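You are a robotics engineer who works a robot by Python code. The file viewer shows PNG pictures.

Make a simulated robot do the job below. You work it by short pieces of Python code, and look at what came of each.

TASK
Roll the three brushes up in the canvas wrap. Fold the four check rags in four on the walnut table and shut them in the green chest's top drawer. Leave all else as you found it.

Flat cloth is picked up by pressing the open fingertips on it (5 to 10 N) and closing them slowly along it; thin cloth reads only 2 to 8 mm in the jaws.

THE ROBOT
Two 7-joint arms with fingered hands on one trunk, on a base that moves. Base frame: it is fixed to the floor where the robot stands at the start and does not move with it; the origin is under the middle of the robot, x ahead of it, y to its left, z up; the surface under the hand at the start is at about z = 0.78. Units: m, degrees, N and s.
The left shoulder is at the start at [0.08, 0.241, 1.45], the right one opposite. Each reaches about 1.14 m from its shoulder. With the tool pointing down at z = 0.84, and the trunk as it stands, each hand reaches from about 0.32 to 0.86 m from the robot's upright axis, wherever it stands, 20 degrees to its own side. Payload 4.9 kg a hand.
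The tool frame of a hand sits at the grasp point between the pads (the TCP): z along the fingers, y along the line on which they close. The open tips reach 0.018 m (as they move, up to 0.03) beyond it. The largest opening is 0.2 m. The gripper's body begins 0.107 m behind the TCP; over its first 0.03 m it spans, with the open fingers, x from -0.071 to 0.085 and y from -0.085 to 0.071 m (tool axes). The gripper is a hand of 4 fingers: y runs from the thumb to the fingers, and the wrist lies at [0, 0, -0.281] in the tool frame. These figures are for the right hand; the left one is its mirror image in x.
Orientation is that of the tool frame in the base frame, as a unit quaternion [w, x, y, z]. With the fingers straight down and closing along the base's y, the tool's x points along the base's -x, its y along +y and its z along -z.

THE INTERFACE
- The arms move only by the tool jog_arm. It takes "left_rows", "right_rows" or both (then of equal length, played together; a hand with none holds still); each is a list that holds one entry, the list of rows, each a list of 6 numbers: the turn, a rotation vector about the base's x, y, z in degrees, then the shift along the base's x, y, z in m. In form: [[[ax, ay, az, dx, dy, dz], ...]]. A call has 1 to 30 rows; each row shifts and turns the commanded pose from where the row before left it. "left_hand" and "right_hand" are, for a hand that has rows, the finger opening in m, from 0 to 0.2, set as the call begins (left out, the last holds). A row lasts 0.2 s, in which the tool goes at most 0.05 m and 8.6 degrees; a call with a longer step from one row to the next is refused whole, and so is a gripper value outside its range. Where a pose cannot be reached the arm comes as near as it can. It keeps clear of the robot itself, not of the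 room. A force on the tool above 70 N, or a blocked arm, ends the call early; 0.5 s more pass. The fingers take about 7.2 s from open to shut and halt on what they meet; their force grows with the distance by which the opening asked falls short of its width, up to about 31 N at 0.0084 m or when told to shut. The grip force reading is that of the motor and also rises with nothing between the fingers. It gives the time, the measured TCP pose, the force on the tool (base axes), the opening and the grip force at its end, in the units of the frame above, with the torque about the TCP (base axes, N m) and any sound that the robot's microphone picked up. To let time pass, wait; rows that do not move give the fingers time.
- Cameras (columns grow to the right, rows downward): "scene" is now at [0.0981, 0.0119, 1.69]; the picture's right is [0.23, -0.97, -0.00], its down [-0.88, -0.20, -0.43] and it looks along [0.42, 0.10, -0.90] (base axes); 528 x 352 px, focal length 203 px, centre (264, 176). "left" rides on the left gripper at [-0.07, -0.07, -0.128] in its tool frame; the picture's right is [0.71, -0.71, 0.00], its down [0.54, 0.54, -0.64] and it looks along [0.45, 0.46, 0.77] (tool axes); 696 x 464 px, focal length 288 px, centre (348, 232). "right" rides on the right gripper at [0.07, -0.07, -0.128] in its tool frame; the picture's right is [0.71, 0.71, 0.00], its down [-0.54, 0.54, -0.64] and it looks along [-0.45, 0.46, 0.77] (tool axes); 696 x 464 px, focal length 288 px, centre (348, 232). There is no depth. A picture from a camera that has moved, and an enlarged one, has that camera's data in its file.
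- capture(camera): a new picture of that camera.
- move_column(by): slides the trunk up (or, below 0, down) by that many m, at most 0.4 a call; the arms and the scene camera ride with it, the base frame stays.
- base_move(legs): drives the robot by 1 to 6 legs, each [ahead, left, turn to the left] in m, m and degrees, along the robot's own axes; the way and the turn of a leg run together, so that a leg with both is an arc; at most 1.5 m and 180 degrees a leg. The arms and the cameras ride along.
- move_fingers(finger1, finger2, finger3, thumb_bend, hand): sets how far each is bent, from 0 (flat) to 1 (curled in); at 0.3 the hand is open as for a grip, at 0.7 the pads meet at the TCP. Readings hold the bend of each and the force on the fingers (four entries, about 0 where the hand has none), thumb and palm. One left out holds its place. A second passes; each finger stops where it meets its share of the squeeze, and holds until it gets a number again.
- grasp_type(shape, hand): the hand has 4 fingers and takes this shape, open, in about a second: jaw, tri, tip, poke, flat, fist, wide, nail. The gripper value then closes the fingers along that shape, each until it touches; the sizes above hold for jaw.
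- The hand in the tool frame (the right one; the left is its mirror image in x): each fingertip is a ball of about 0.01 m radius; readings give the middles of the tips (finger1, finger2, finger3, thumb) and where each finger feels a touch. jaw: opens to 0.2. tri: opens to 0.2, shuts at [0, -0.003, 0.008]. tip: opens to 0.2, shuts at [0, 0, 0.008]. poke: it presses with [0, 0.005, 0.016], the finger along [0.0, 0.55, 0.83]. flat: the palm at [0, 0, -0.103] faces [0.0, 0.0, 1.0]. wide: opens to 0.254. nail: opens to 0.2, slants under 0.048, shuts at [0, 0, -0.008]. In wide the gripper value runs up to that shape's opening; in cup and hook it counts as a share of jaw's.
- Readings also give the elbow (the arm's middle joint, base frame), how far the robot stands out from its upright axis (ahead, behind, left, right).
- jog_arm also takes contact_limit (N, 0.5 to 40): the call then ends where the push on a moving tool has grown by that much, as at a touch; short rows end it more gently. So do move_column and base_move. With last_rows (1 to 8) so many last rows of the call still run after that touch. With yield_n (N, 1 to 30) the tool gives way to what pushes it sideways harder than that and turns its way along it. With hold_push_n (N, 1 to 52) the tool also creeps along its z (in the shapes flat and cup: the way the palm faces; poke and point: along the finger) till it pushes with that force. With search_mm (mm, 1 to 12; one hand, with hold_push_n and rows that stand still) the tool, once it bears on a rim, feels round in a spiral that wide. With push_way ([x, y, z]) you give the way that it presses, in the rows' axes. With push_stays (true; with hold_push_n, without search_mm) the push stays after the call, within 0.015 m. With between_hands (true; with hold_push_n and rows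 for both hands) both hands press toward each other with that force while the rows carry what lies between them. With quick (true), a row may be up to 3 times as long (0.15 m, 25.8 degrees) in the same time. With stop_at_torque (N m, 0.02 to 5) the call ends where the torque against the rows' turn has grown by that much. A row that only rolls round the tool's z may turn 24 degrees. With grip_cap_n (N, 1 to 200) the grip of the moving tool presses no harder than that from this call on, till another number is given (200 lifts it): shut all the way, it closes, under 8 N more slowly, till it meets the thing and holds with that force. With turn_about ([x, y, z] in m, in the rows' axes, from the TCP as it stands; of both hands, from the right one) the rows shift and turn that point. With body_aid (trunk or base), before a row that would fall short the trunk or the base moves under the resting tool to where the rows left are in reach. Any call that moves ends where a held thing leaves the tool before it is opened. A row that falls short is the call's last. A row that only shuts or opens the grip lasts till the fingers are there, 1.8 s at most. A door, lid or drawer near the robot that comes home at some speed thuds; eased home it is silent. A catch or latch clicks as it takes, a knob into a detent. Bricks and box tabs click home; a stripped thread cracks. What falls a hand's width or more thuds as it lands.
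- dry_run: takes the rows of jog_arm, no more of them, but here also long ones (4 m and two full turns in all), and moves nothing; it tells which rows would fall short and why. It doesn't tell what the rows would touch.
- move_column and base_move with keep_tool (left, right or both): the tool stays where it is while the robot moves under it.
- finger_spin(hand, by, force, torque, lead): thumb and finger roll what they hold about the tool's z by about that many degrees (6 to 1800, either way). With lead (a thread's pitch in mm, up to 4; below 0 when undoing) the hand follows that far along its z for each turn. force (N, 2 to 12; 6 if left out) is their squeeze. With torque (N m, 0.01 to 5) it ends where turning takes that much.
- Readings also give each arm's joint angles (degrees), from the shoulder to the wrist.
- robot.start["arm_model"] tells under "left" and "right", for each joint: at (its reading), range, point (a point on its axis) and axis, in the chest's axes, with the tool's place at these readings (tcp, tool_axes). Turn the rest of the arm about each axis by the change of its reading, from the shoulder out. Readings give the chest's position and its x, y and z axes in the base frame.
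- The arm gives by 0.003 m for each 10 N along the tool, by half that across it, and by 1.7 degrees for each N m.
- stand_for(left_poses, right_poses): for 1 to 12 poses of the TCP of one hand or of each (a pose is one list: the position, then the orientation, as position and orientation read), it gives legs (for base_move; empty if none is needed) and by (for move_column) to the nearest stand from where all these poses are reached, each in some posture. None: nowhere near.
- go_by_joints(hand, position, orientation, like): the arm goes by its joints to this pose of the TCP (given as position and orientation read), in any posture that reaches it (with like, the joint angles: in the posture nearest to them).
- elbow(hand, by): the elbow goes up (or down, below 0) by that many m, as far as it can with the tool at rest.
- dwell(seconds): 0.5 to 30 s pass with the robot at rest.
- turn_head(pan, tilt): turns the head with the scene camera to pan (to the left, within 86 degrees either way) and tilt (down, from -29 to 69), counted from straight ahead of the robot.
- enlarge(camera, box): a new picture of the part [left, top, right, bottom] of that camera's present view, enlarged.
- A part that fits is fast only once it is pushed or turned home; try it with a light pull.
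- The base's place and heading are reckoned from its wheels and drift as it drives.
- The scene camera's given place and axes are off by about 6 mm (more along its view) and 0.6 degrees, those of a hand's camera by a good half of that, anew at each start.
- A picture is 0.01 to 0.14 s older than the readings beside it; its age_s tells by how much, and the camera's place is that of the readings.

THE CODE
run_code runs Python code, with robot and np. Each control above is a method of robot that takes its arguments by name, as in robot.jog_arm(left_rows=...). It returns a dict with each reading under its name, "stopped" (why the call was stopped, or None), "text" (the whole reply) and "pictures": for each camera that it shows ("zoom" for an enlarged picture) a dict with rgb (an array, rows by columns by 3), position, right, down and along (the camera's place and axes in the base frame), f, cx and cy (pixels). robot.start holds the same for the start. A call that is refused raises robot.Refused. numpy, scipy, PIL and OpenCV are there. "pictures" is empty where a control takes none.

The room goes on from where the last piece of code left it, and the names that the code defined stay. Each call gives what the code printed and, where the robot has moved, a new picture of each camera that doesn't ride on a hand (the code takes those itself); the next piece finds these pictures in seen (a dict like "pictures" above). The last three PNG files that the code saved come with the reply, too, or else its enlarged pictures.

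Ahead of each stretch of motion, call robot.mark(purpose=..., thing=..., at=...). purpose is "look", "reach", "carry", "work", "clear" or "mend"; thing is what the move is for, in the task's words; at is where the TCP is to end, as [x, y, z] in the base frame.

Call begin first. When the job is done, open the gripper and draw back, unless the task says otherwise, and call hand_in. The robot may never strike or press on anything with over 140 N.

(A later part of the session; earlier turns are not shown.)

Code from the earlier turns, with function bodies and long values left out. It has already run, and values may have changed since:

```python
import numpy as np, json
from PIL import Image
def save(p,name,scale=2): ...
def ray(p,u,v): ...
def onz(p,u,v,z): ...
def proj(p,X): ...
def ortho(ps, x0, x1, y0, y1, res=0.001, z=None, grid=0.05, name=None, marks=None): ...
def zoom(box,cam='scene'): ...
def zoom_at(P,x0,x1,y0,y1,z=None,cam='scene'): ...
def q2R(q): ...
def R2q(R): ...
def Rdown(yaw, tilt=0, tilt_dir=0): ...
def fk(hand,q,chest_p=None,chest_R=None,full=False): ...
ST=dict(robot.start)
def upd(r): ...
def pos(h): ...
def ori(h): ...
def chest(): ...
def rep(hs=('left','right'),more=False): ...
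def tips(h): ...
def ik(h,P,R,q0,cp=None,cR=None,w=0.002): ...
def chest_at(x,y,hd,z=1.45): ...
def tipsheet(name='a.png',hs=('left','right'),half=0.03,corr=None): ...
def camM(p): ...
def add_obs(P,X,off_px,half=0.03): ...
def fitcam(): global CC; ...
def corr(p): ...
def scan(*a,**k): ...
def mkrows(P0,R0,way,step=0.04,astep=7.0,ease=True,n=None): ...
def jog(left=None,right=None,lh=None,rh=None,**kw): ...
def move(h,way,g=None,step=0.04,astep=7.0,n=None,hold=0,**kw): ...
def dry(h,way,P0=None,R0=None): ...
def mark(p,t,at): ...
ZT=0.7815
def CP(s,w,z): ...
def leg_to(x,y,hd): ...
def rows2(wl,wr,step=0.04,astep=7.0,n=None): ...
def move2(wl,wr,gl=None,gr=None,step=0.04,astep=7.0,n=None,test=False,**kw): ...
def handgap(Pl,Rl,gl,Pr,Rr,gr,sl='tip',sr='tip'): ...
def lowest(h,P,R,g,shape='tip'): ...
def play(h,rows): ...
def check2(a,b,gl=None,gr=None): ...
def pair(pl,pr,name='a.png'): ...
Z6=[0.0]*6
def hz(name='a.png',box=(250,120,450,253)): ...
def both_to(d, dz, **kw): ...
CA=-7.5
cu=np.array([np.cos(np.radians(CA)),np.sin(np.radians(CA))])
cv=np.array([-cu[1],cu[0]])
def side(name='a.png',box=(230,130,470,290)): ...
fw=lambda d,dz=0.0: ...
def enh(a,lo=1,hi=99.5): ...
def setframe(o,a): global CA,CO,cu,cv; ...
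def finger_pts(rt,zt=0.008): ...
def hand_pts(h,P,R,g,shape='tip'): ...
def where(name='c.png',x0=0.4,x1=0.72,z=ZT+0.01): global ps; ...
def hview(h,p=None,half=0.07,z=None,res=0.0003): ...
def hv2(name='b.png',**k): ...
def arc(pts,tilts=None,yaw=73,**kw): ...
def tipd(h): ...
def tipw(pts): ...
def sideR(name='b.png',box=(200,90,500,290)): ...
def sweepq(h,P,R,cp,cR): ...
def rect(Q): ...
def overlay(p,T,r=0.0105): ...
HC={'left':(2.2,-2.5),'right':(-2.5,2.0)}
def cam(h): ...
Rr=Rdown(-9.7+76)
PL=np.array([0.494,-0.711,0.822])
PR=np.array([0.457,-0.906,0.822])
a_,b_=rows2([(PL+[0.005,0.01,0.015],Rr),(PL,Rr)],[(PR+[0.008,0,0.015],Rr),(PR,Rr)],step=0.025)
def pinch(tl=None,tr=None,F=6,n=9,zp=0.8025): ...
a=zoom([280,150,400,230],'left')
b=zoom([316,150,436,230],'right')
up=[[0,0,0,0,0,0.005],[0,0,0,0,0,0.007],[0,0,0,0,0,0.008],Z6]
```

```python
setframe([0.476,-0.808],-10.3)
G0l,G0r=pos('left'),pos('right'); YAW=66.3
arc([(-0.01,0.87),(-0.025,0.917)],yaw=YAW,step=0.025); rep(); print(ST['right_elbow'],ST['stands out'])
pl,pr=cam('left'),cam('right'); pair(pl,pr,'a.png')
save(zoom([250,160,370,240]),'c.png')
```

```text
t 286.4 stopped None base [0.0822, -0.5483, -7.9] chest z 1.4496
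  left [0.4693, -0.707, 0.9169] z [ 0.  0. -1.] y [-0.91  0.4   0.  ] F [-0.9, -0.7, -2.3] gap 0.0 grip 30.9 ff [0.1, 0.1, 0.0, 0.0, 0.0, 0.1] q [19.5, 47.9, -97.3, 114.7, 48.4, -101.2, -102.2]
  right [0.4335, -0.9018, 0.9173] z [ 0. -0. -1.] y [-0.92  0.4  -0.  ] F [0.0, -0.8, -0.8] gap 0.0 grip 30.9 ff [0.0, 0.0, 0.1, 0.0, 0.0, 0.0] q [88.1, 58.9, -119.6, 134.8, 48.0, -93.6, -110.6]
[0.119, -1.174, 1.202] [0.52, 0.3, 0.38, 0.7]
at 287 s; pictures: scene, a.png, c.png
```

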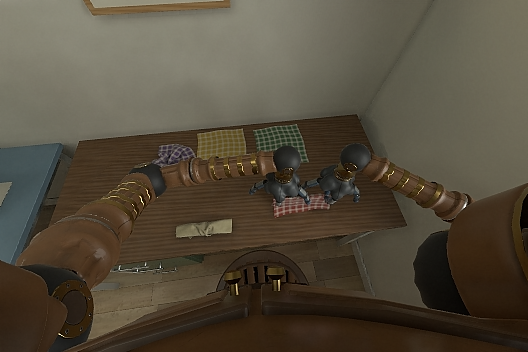

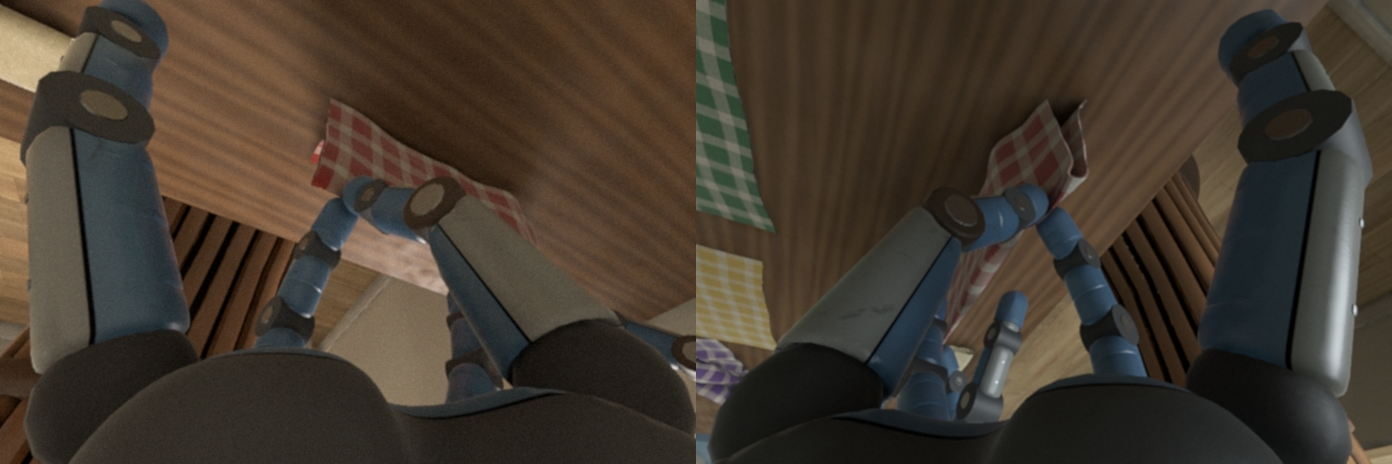

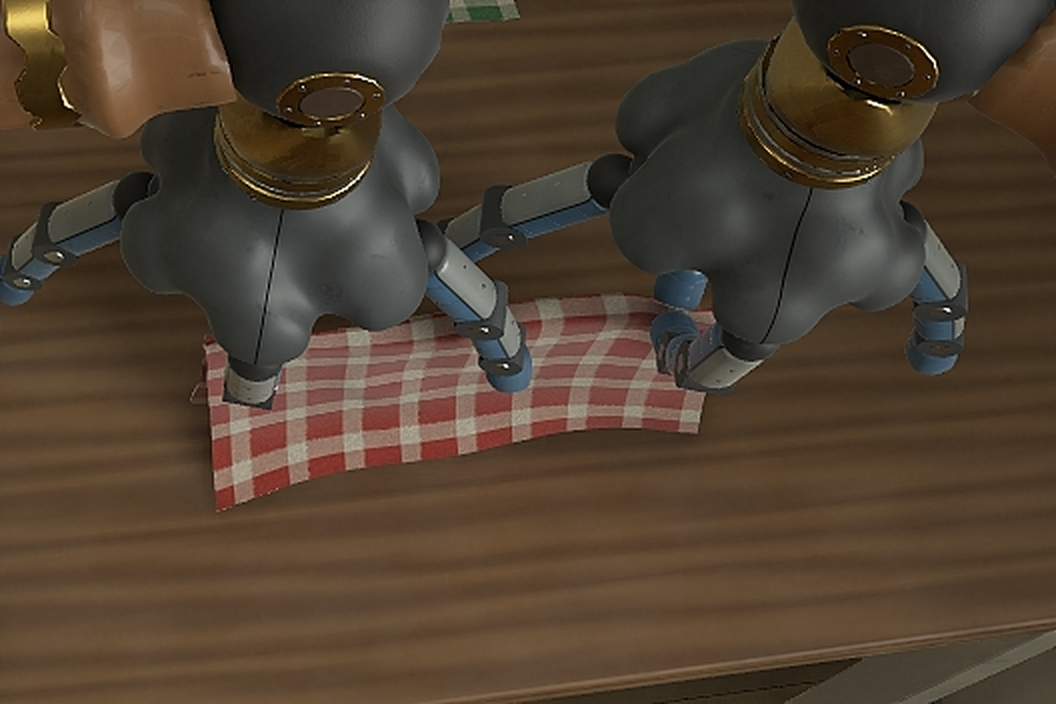

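```python
arc([(-0.018,0.924),(0.0,0.915),(0.03,0.885),(0.075,0.842),(0.11,0.819),(0.13,0.8135)],tilts=[0,0,4,13,20,22],yaw=YAW,step=0.018); rep()
pl,pr=cam('left'),cam('right'); pair(pl,pr,'a.png')
ps=scan(0.4,0.7,-1.0,-0.65,0.35); _=ortho(ps,0.38,0.72,-1.02,-0.62,res=0.0004,z=ZT+0.003,name='c.png',grid=0.02)
```

```text
t 293.6 stopped None base [0.0822, -0.5483, -7.9] chest z 1.4496
  left [0.6226, -0.7339, 0.8133] z [-0.37  0.07 -0.93] y [-0.85  0.39  0.37] F [-0.2, -1.2, 2.6] gap 0.0 grip 30.8 ff [0.0, 0.0, 0.0, 0.0, 0.0, 0.1] q [3.2, 51.7, -81.4, 62.4, 70.4, -91.5, -137.4]
  right [0.5859, -0.9286, 0.8131] z [-0.37  0.07 -0.92] y [-0.84  0.39  0.37] F [-1.6, -2.0, 0.5] gap 0.0 grip 30.8 ff [0.0, 0.0, 0.0, 0.1, 0.0, 0.1] q [55.8, 54.3, -100.5, 84.8, 68.0, -96.0, -128.9]
at 294 s; pictures: scene, a.png, c.png
```

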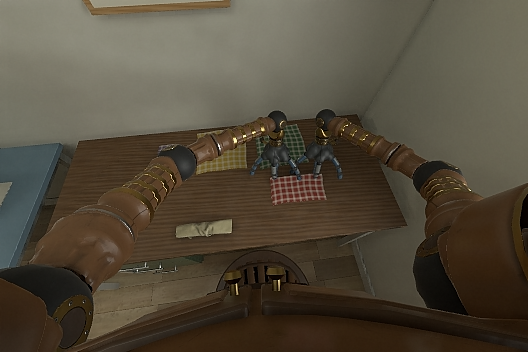

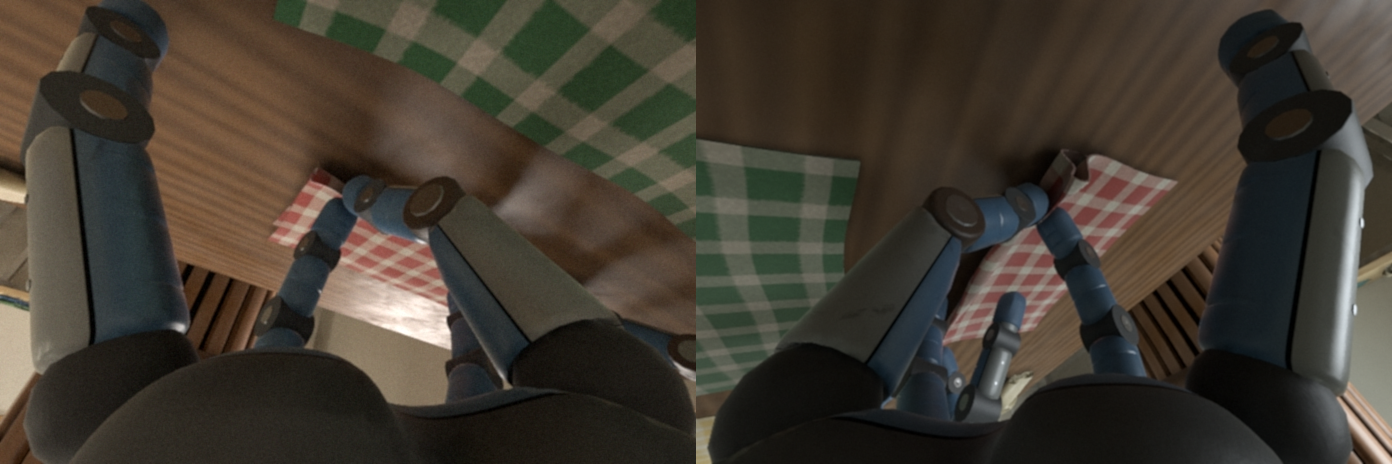

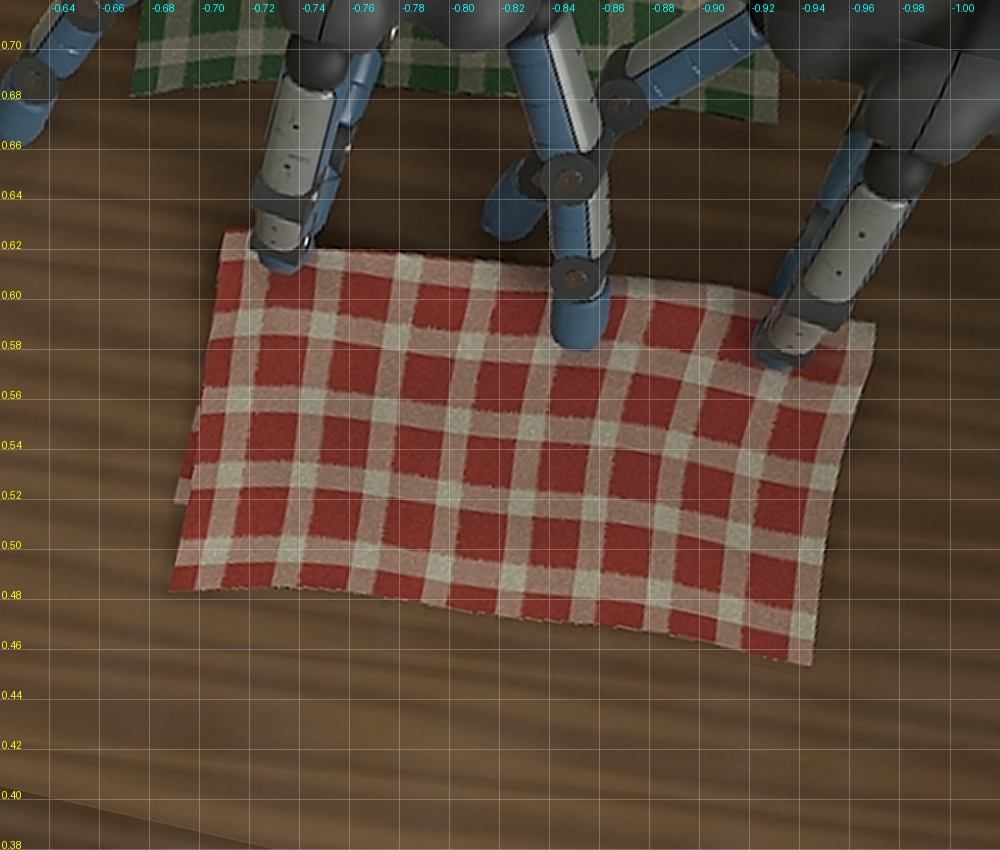

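```python
rep(['left','right'], True)
```

```text
t 293.6 stopped None base [0.0822, -0.5483, -7.9] chest z 1.4496
  left [0.6226, -0.7339, 0.8133] z [-0.37  0.07 -0.93] y [-0.85  0.39  0.37] F [-0.2, -1.2, 2.6] gap 0.0 grip 30.8 ff [0.0, 0.0, 0.0, 0.0, 0.0, 0.1] q [3.2, 51.7, -81.4, 62.4, 70.4, -91.5, -137.4]
    tips [[-0.1161, 0.0007, 0.0055], [-0.0003, 0.0091, 0.0091], [0.1158, 0.0006, 0.0068], [-0.0002, -0.0063, 0.0091]] bend [0.26, 0.7, 0.26, 0.7] T [0.02, -0.16, 0.09] elbow [0.539, -0.392, 1.178]
  right [0.5859, -0.9286, 0.8131] z [-0.37  0.07 -0.92] y [-0.84  0.39  0.37] F [-1.6, -2.0, 0.5] gap 0.0 grip 30.8 ff [0.0, 0.0, 0.0, 0.1, 0.0, 0.1] q [55.8, 54.3, -100.5, 84.8, 68.0, -96.0, -128.9]
    tips [[0.1149, -0.0007, 0.0062], [-0.0005, 0.0109, 0.0089], [-0.1161, -0.0004, 0.0061], [0.0005, -0.0086, 0.0079]] bend [0.26, 0.69, 0.26, 0.7] T [0.1, -0.46, 0.0] elbow [0.318, -1.103, 1.183]
at 294 s; pictures: none, as the robot has not moved
```

```python
ps=scan(0.40,0.72,-1.05,-0.62,0.15)
ortho(ps,0.40,0.72,-1.05,-0.62,res=0.0005,name='a.png')
pl,pr=cam('left'),cam('right')
pair(pl,pr,'b.png')
hv2('c.png',half=0.16,res=0.0005)
```

```text
at 296 s; pictures: a.png, b.png, c.png
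```

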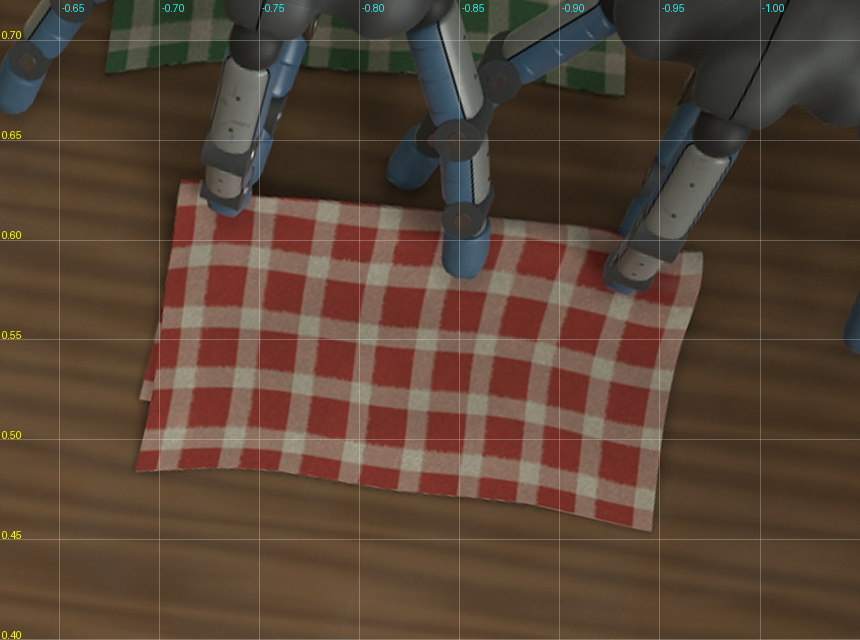

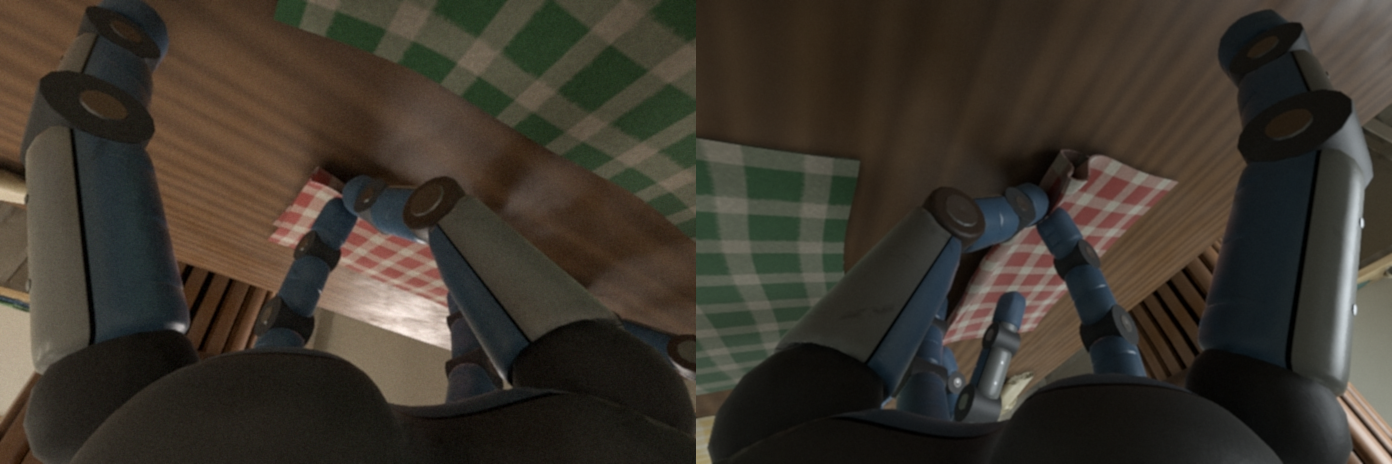

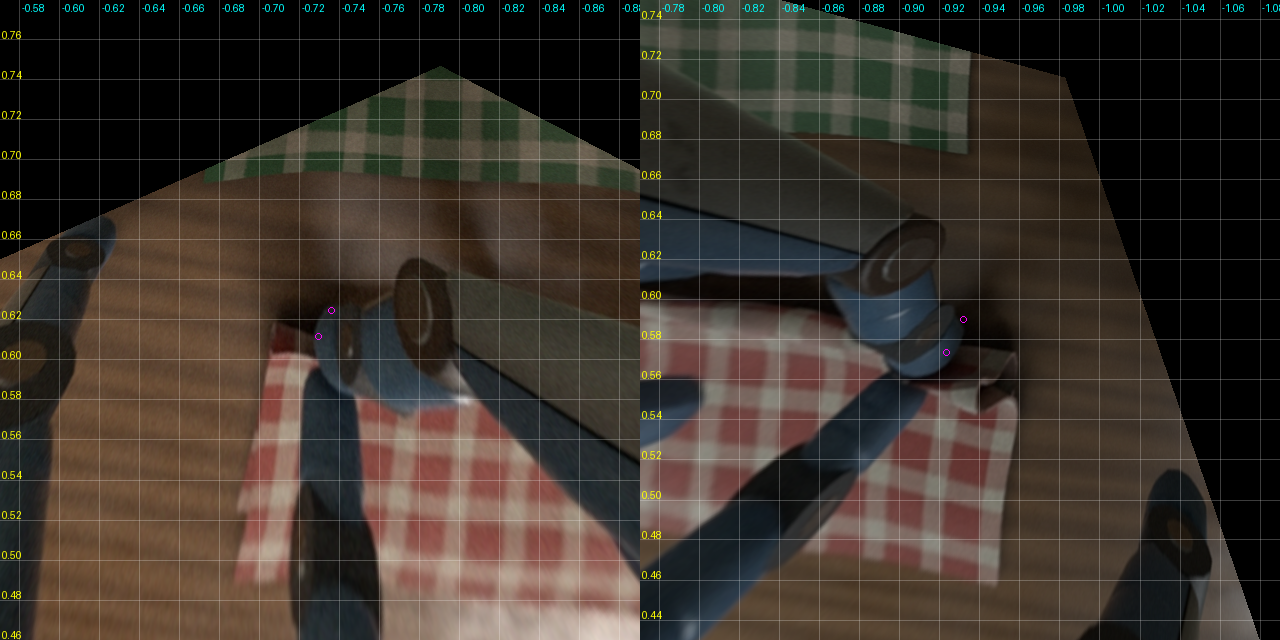

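```python
a=zoom((255,140,405,260),'left'); b=zoom((320,120,500,240),'right'); pair(a,b,'a.png')
b=zoom((220,240,380,360),'right'); a=zoom((400,230,520,330),'left'); pair(a,b,'b.png')
```

```text
at 296 s; pictures: a.png, b.png
```

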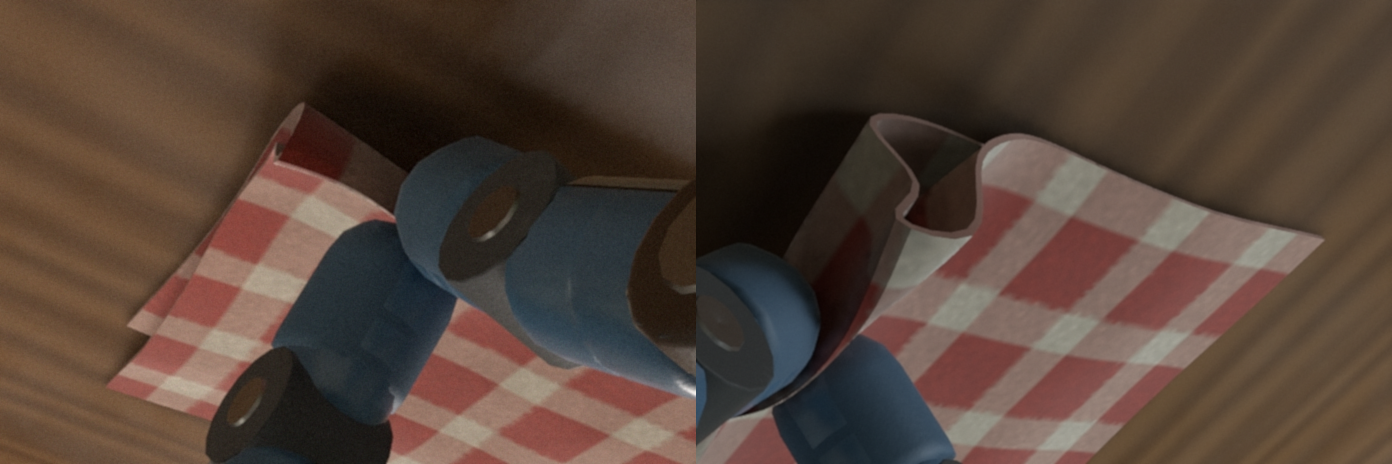

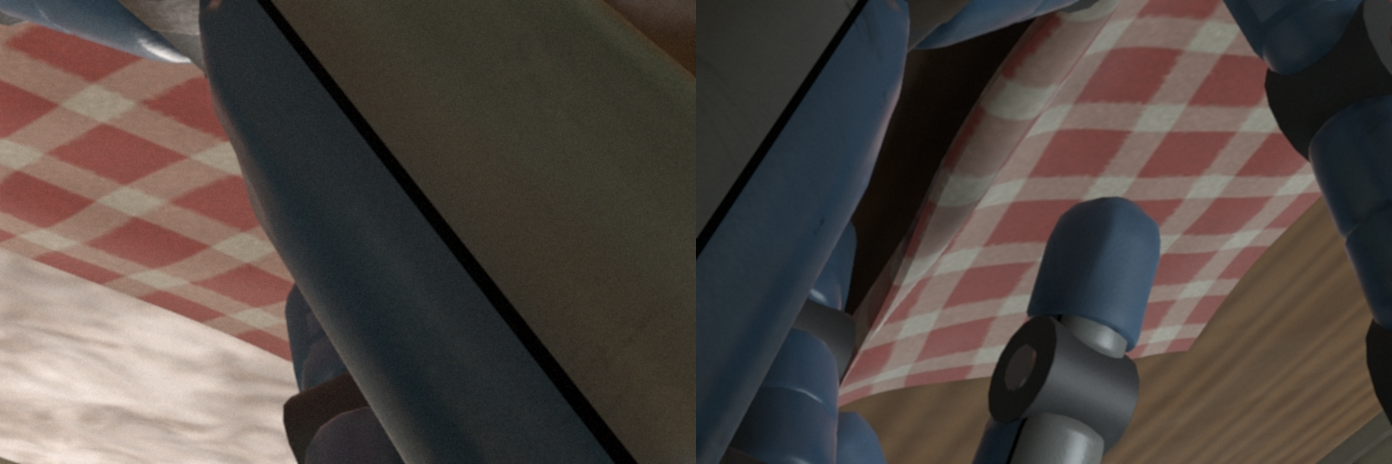

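```python
for t in (22,30,35,40,45):
  for yaw in (66.3,73,79.7):
    R=Rdown(yaw,-t,CA)
    print(t,yaw,[ [round(float(np.min(np.atleast_1d(lowest(h,np.array([0.6,-0.8,0.80]),R,g,'tip')))),4) for g in (0.0,0.03,0.05)] for h in ('left','right')])
```

```text
22 66.3 [[0.7745, 0.7735, 0.7698], [0.7745, 0.7735, 0.7698]]
22 73 [[0.7789, 0.7733, 0.7696], [0.7789, 0.7733, 0.7696]]
22 79.7 [[0.7788, 0.7732, 0.7695], [0.7788, 0.7732, 0.7695]]
30 66.3 [[0.7715, 0.7709, 0.766], [0.7715, 0.7709, 0.766]]
30 73 [[0.7781, 0.7707, 0.7657], [0.7781, 0.7707, 0.7657]]
30 79.7 [[0.7781, 0.7706, 0.7656], [0.7781, 0.7706, 0.7656]]
35 66.3 [[0.7698, 0.7687, 0.7631], [0.7698, 0.7687, 0.7631]]
35 73 [[0.7774, 0.7682, 0.7624], [0.7774, 0.7682, 0.7624]]
35 79.7 [[0.7777, 0.768, 0.7622], [0.7777, 0.768, 0.7622]]
40 66.3 [[0.7683, 0.7654, 0.7591], [0.7683, 0.7654, 0.7591]]
40 73 [[0.7768, 0.7648, 0.7584], [0.7768, 0.7648, 0.7584]]
40 79.7 [[0.7767, 0.7646, 0.7581], [0.7767, 0.7646, 0.7581]]
45 66.3 [[0.7669, 0.7623, 0.7553], [0.7669, 0.7623, 0.7553]]
45 73 [[0.7745, 0.7616, 0.7545], [0.7745, 0.7616, 0.7545]]
45 79.7 [[0.7744, 0.7614, 0.7543], [0.7744, 0.7614, 0.7543]]
at 296 s; pictures: none, as the robot has not moved
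```

```python
dl=(pos('left')[:2]-G0l[:2])@cu; print(dl)
mark('work','red check rag',[*(G0l[:2]+cu*(dl-0.015)),0.872])
arc([(dl-0.015,0.872)],[22],yaw=YAW,step=0.02)
rep(['left','right']); print(tipd('left'),tipd('right'))
ps=scan(0.40,0.72,-1.05,-0.62,0.15)
ortho(ps,0.40,0.72,-1.05,-0.62,res=0.0005,name='a.png')
pl,pr=cam('left'),cam('right')
pair(pl,pr,'b.png')
a=zoom((230,130,440,300),'left'); b=zoom((280,130,490,300),'right'); pair(a,b,'c.png')
```

```text
0.13014812430696276
t 297.6 stopped None base [0.0822, -0.5483, -7.9] chest z 1.4489
  left [0.6079, -0.7315, 0.8719] z [-0.37  0.07 -0.93] y [-0.85  0.39  0.36] F [1.5, -3.4, 1.0] gap 0.0 grip 31.2 ff [0.0, 0.0, 0.0, 0.0, 0.0, 0.0] q [7.4, 53.3, -81.8, 73.3, 71.8, -96.5, -130.7]
  right [0.5713, -0.9269, 0.8722] z [-0.37  0.07 -0.93] y [-0.85  0.39  0.36] F [0.4, 0.2, -1.6] gap 0.0 grip 31.8 ff [0.1, 0.0, 0.0, 0.0, 0.0, 0.1] q [59.5, 56.5, -99.1, 94.2, 70.1, -101.1, -124.4]
0.0154 0.0196
at 298 s; pictures: scene, a.png, b.png, c.png
```

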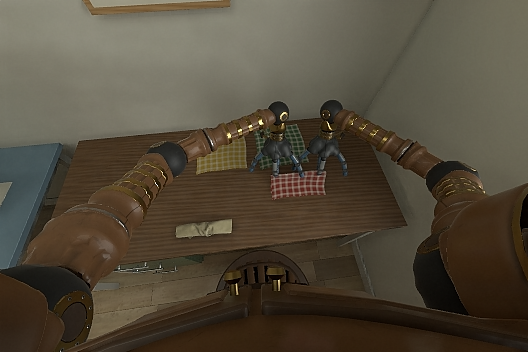

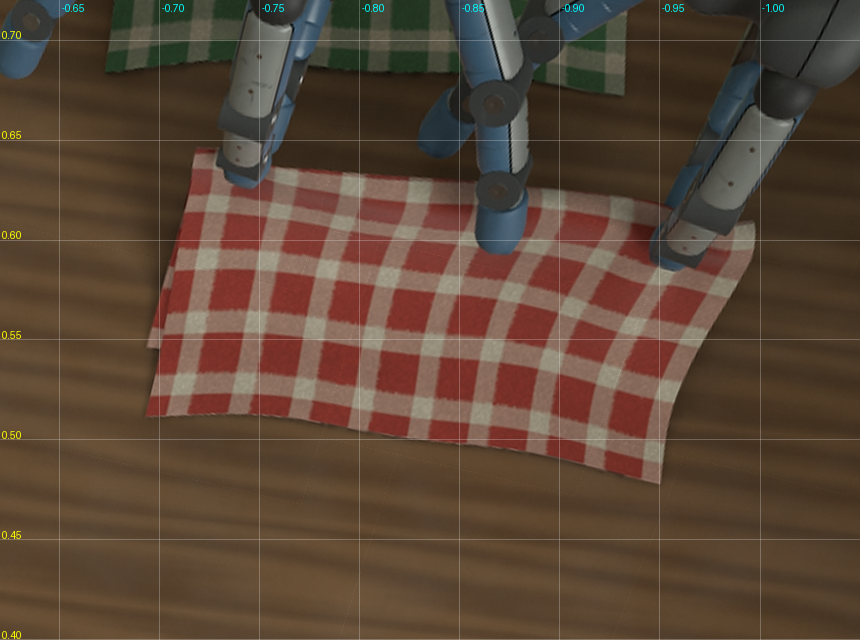

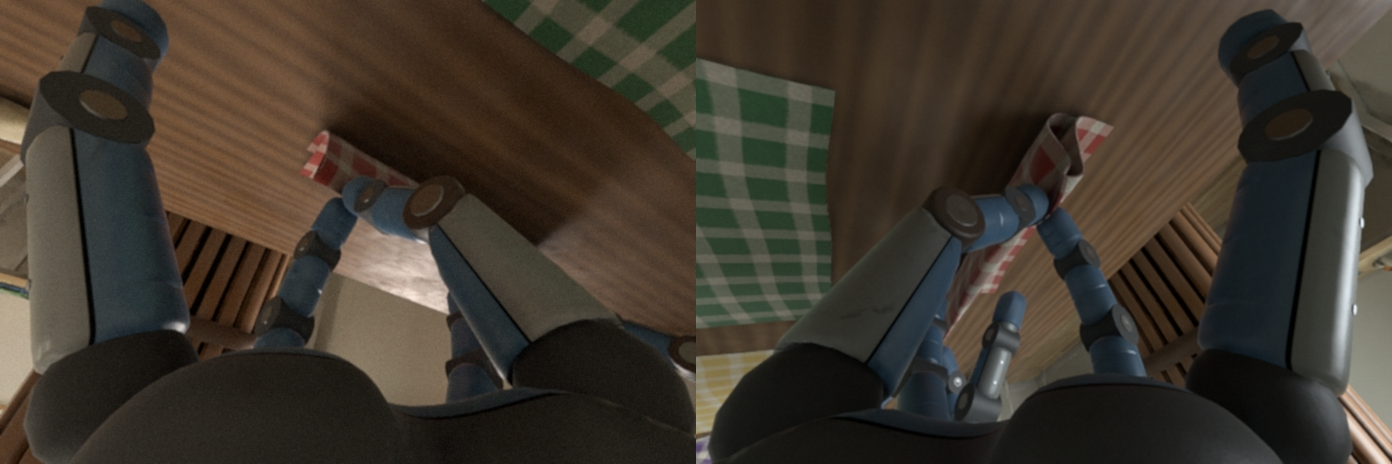

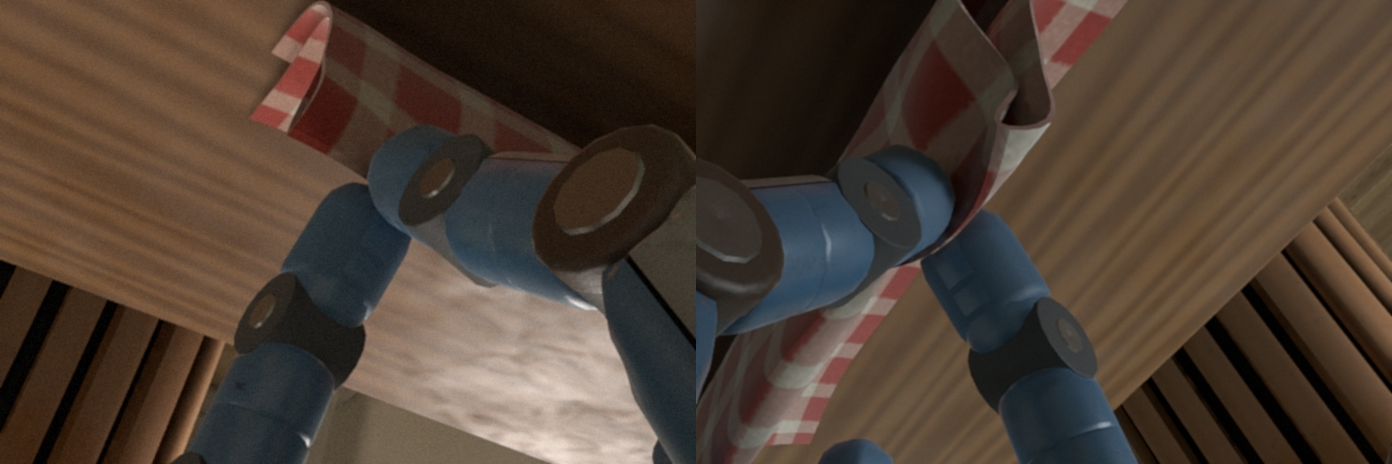

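```python
r=upd(robot.dwell(seconds=0.5)) if False else None
print(pos('left'),pos('right'))
wl=[(np.array([*(G0l[:2]+cu*d),z]),Rdown(YAW,-t,CA)) for d,z,t in ((0.07,0.92,30),(0.02,0.94,40))]
wr=[(np.array([*(G0r[:2]+cu*d),z]),Rdown(YAW,-t,CA)) for d,z,t in ((0.07,0.92,30),(0.02,0.94,40))]
print(move2(wl,wr,step=0.02,test=True)[:600])
a,b=rows2(wl,wr,0.02,7.0,None); print(check2(a,b))
wl2=wl+[(np.array([*(G0l[:2]+cu*d),z]),Rdown(YAW,-t,CA)) for d,z,t in ((0.08,0.87,40),(0.15,0.82,35))]
wr2=wr+[(np.array([*(G0r[:2]+cu*d),z]),Rdown(YAW,-t,CA)) for d,z,t in ((0.08,0.87,40),(0.15,0.82,35))]
print(move2(wl2,wr2,step=0.03,test=True)[:600])
```

```text
[ 0.6079 -0.7315  0.8719] [ 0.5713 -0.9269  0.8722]
every row is in reach
left fingertips at the last pose, as now bent (base frame): [[0.551, -0.607, 0.918], [0.502, -0.711, 0.939], [0.47, -0.822, 0.953], [0.513, -0.716, 0.929]]
right fingertips at the last pose, as now bent (base frame): [[0.433, -1.015, 0.954], [0.464, -0.904, 0.941], [0.514, -0.801, 0.919], [0.478, -0.911, 0.93]]
[0.021 0.021 0.021 0.021 0.021 0.021 0.021 0.021]
every row is in reach
left fingertips at the last pose, as now bent (base frame): [[0.681, -0.63, 0.799], [0.631, -0.734, 0.818], [0.597, -0.844, 0.831], [0.642, -0.74, 0.809]]
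right fingertips at the last pose, as now bent (base frame): [[0.56, -1.038, 0.831], [0.592, -0.928, 0.819], [0.644, -0.825, 0.8], [0.606, -0.935, 0.809]]
at 298 s; pictures: scene
```

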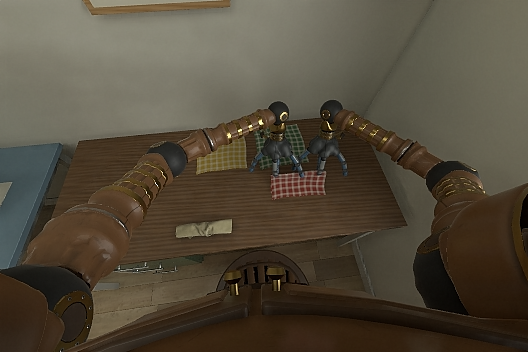

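```python
mark('mend','red check rag',list(wl[-1][0]))
move2(wl,wr,step=0.02)
rep(['left','right']); print(tipd('left'),tipd('right'))
ps=scan(0.40,0.72,-1.05,-0.62,0.15)
ortho(ps,0.40,0.72,-1.05,-0.62,res=0.0005,name='a.png')
pl,pr=cam('left'),cam('right')
pair(pl,pr,'b.png')
a=zoom((230,90,440,260),'left'); b=zoom((280,70,490,240),'right'); pair(a,b,'c.png')
```

```text
t 299.7 stopped None base [0.0822, -0.5483, -7.9] chest z 1.4494
  left [0.5149, -0.7146, 0.9396] z [-0.63  0.11 -0.77] y [-0.69  0.36  0.62] F [1.3, -2.1, -0.1] gap 0.0 grip 13.7 ff [0.0, 0.0, 0.1, 0.0, 0.1, 0.1] q [10.0, 56.5, -86.9, 79.5, 93.4, -101.6, -123.3]
  right [0.4776, -0.9089, 0.9402] z [-0.63  0.12 -0.77] y [-0.69  0.36  0.62] F [-0.3, -2.8, -0.4] gap 0.0 grip 31.2 ff [0.1, 0.1, 0.0, 0.0, 0.0, 0.0] q [57.6, 72.3, -112.1, 99.8, 98.1, -98.4, -117.3]
0.0116 0.0196
at 301 s; pictures: scene, a.png, b.png, c.png
```

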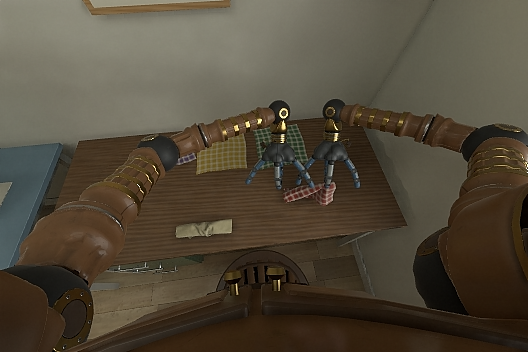

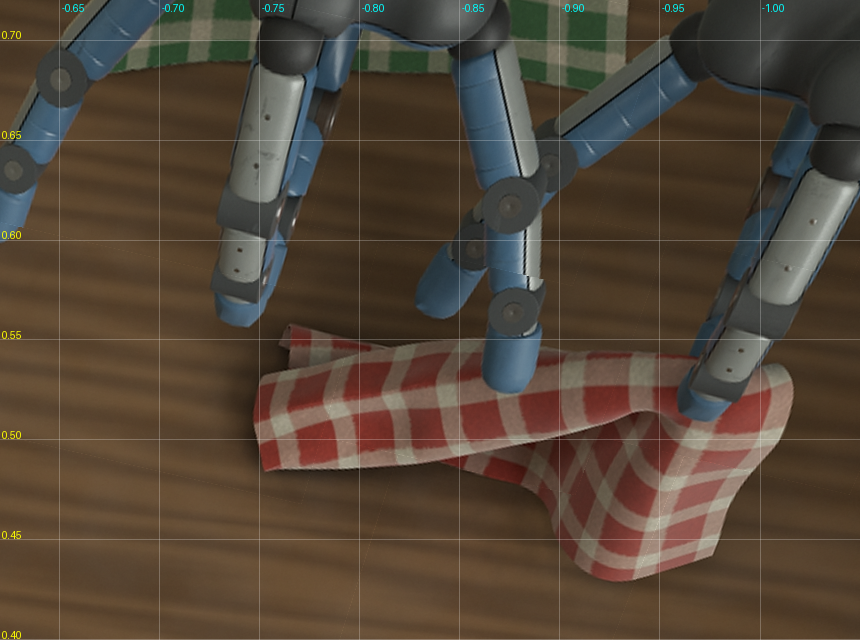

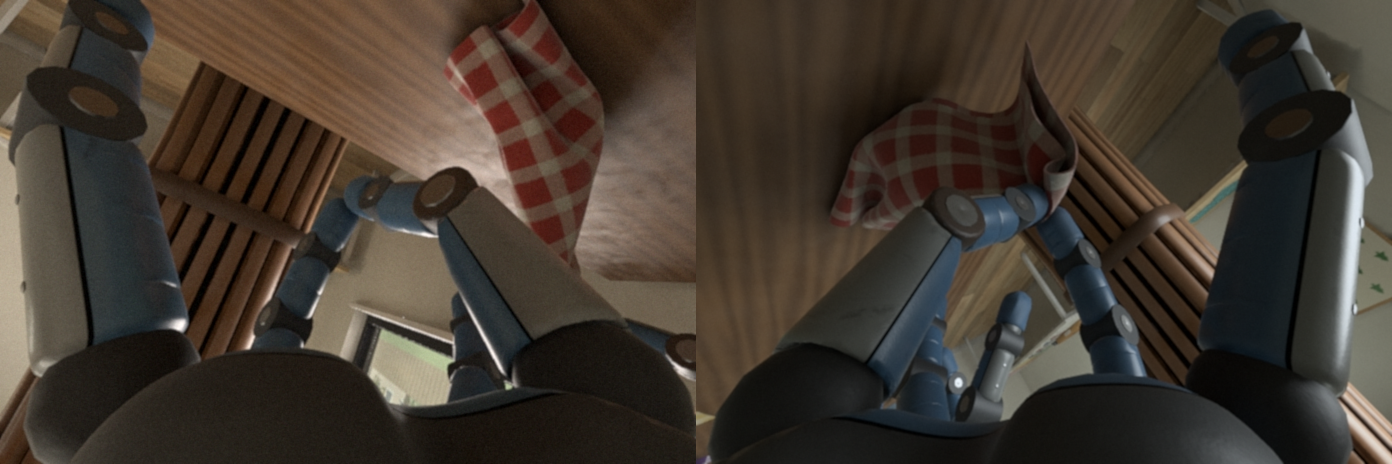

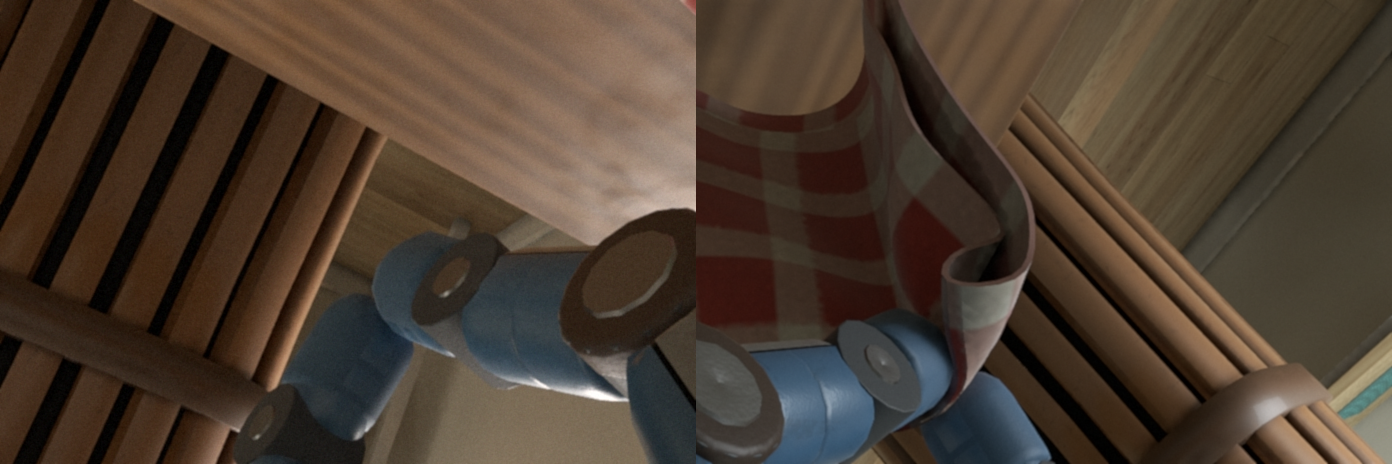

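```python
zl=zoom((420,0,660,160),'left'); zl2=zoom((440,110,680,270),'left'); pair(zl,zl2,'a.png')
zr=zoom((110,80,350,240),'right'); save(zr,'b.png',1.5)
zs=zoom((275,170,347,218),'scene'); save(zs,'c.png',2)
```

```text
at 301 s; pictures: a.png, b.png, c.png
```

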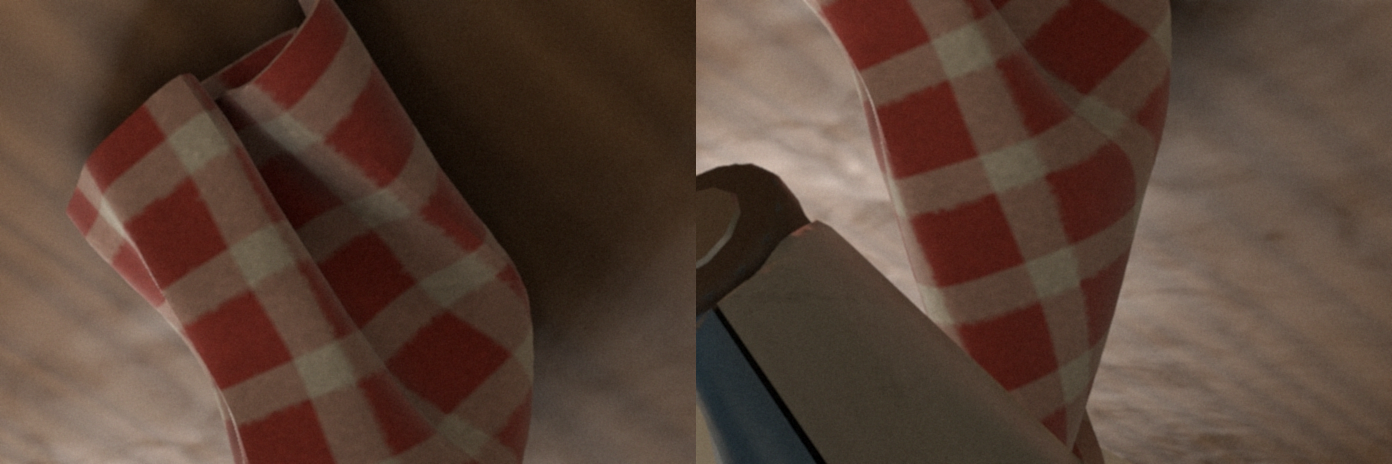

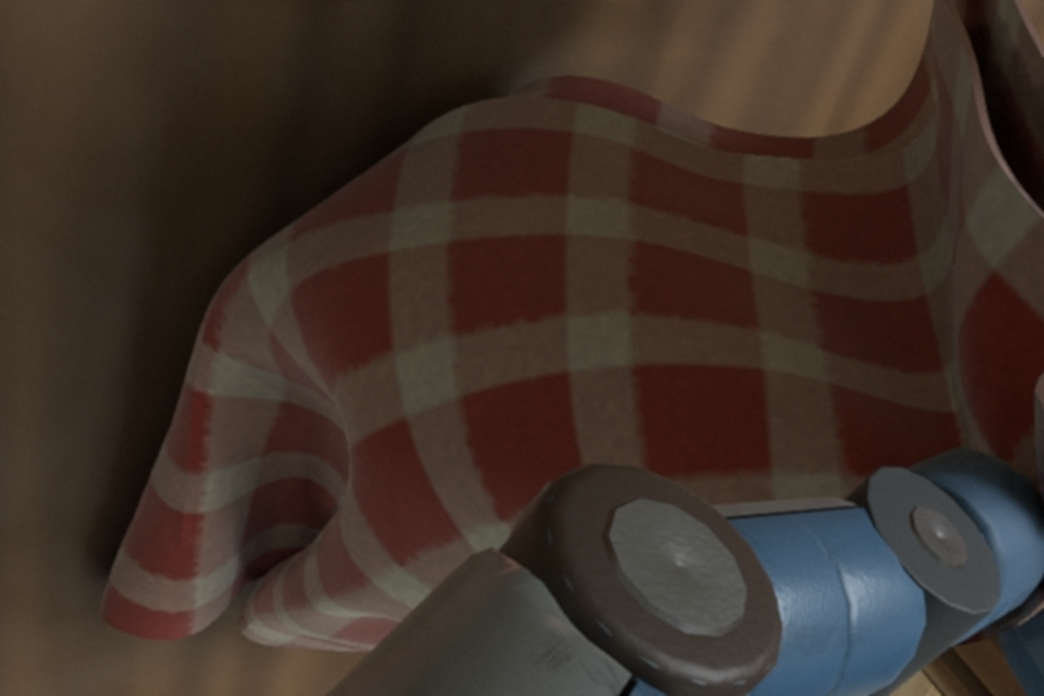

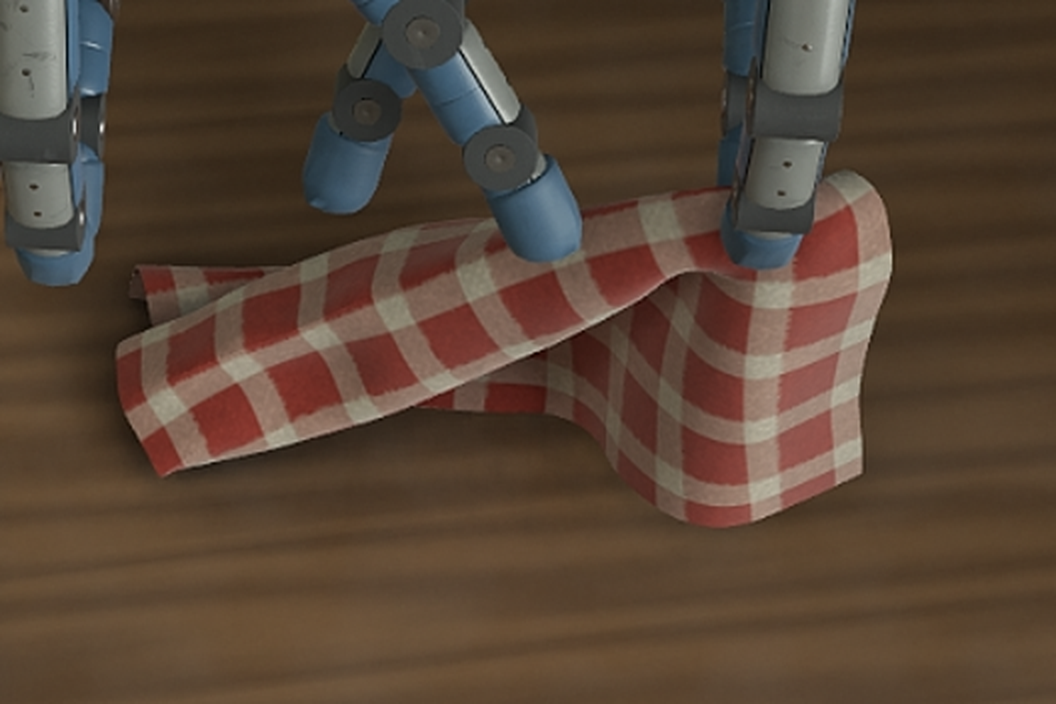

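```python
def ray(p,u,v):
    d=np.array(p['along'])+(u-p['cx'])/p['f']*np.array(p['right'])+(v-p['cy'])/p['f']*np.array(p['down'])
    return np.array(p['position'],float),d/np.linalg.norm(d)
def tri(*obs):
    A=np.zeros((3,3)); b=np.zeros(3); rs=[ray(*o) for o in obs]
    for o,d in rs:
        M=np.eye(3)-np.outer(d,d); A+=M; b+=M@o
    X=np.linalg.solve(A,b)
    return X.round(4),[round(float(np.linalg.norm(np.cross(X-o,d))),4) for o,d in rs]
print(zs['rgb'].shape, zl['rgb'].shape, HC)
S=corr(zs)
for nm,(us,vs),(ul,vl) in [('5x1',(165,405),(105,210)),('6x1',(152,345),(198,145)),('6x2',(232,305),(255,258)),('6x3',(315,265),(325,375)),('5x2',(243,368),(165,310))]:
    print(nm,tri((S,us/2,vs/2),(zl,ul,vl)))
```

```text
(352, 528, 3) (464, 696, 3) {'left': (2.2, -2.5), 'right': (-2.5, 2.0)}
5x1 (array([ 0.5019, -0.7556,  0.7974]), [0.0018, 0.0018])
6x1 (array([ 0.525 , -0.7608,  0.7933]), [0.0009, 0.0009])
6x2 (array([ 0.5245, -0.784 ,  0.8133]), [0.0004, 0.0004])
6x3 (array([ 0.5242, -0.8089,  0.8326]), [0.0003, 0.0003])
5x2 (array([ 0.5017, -0.7793,  0.8156]), [0.0018, 0.0018])
at 301 s; pictures: none, as the robot has not moved
```

```python
PR=np.array([*(G0r[:2]+cu*0.06),1.09]); RR=Rdown(YAW)
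RL=Rdown(YAW,45,CA-90); PL=np.array([*(G0l[:2]+cu*0.06+cv*0.02),0.985])
wl=[(PL,RL)]; wr=[(PR,RR)]
print(PL,RL.as_matrix().round(2))
print(move2(wl,wr,step=0.025,test=True)[:700])
a,b=rows2(wl,wr,0.025,7.0,None); print(check2(a,b,0.06,None),len(a))
print([round(lowest('left',P,R,0.06),3) for P,R in play('left',a)])
```

```text
[ 0.55710915 -0.70195043  0.985     ] [[-0.35 -0.93 -0.13]
 [-0.64  0.34 -0.7 ]
 [ 0.69 -0.16 -0.71]]
every row is in reach
left fingertips at the last pose, as now bent (base frame): [[0.603, -0.618, 0.897], [0.548, -0.705, 0.979], [0.511, -0.784, 1.077], [0.563, -0.71, 0.982]]
right fingertips at the last pose, as now bent (base frame): [[0.471, -1.022, 1.085], [0.507, -0.913, 1.081], [0.563, -0.811, 1.084], [0.524, -0.92, 1.082]]
[0.019 0.018 0.018 0.018 0.019 0.021 0.023 0.028 0.033 0.038 0.041] 11
[np.float64(0.9), np.float64(0.907), np.float64(0.908), np.float64(0.904), np.float64(0.9), np.float64(0.896), np.float64(0.892), np.float64(0.889), np.float64(0.886), np.float64(0.884), np.float64(0.884)]
at 301 s; pictures: scene
```

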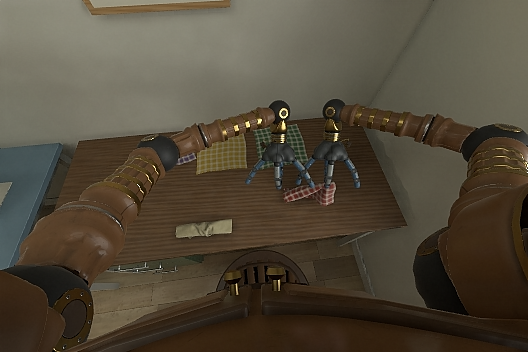

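```python
mark('mend','red check rag',list(PL))
move2(wl,wr,gl=0.06,step=0.025)
rep(['left','right']); print(tipd('right'))
pl,pr=cam('left'),cam('right')
pair(pl,pr,'b.png')
zs=zoom((255,140,375,220),'scene'); save(zs,'c.png',2)
```

```text
t 303.7 stopped None base [0.0822, -0.5483, -7.9] chest z 1.4491
  left [0.5566, -0.7031, 0.9855] z [-0.13 -0.7  -0.71] y [-0.93  0.34 -0.17] F [0.5, -1.7, -1.7] gap 0.0617 grip 0.0 ff [0.0, 0.0, 0.0, 0.0, 0.1, 0.1] q [55.6, 39.6, -98.8, 118.3, 65.4, -68.0, -138.0]
  right [0.5169, -0.9172, 1.0901] z [-0.01 -0.   -1.  ] y [-0.92  0.4   0.  ] F [-0.4, -0.5, 0.7] gap 0.0 grip 30.6 ff [0.0, 0.1, 0.0, 0.0, 0.0, 0.0] q [71.3, 84.3, -99.0, 133.7, 79.5, -87.9, -101.1]
0.0204
at 304 s; pictures: scene, b.png, c.png
```

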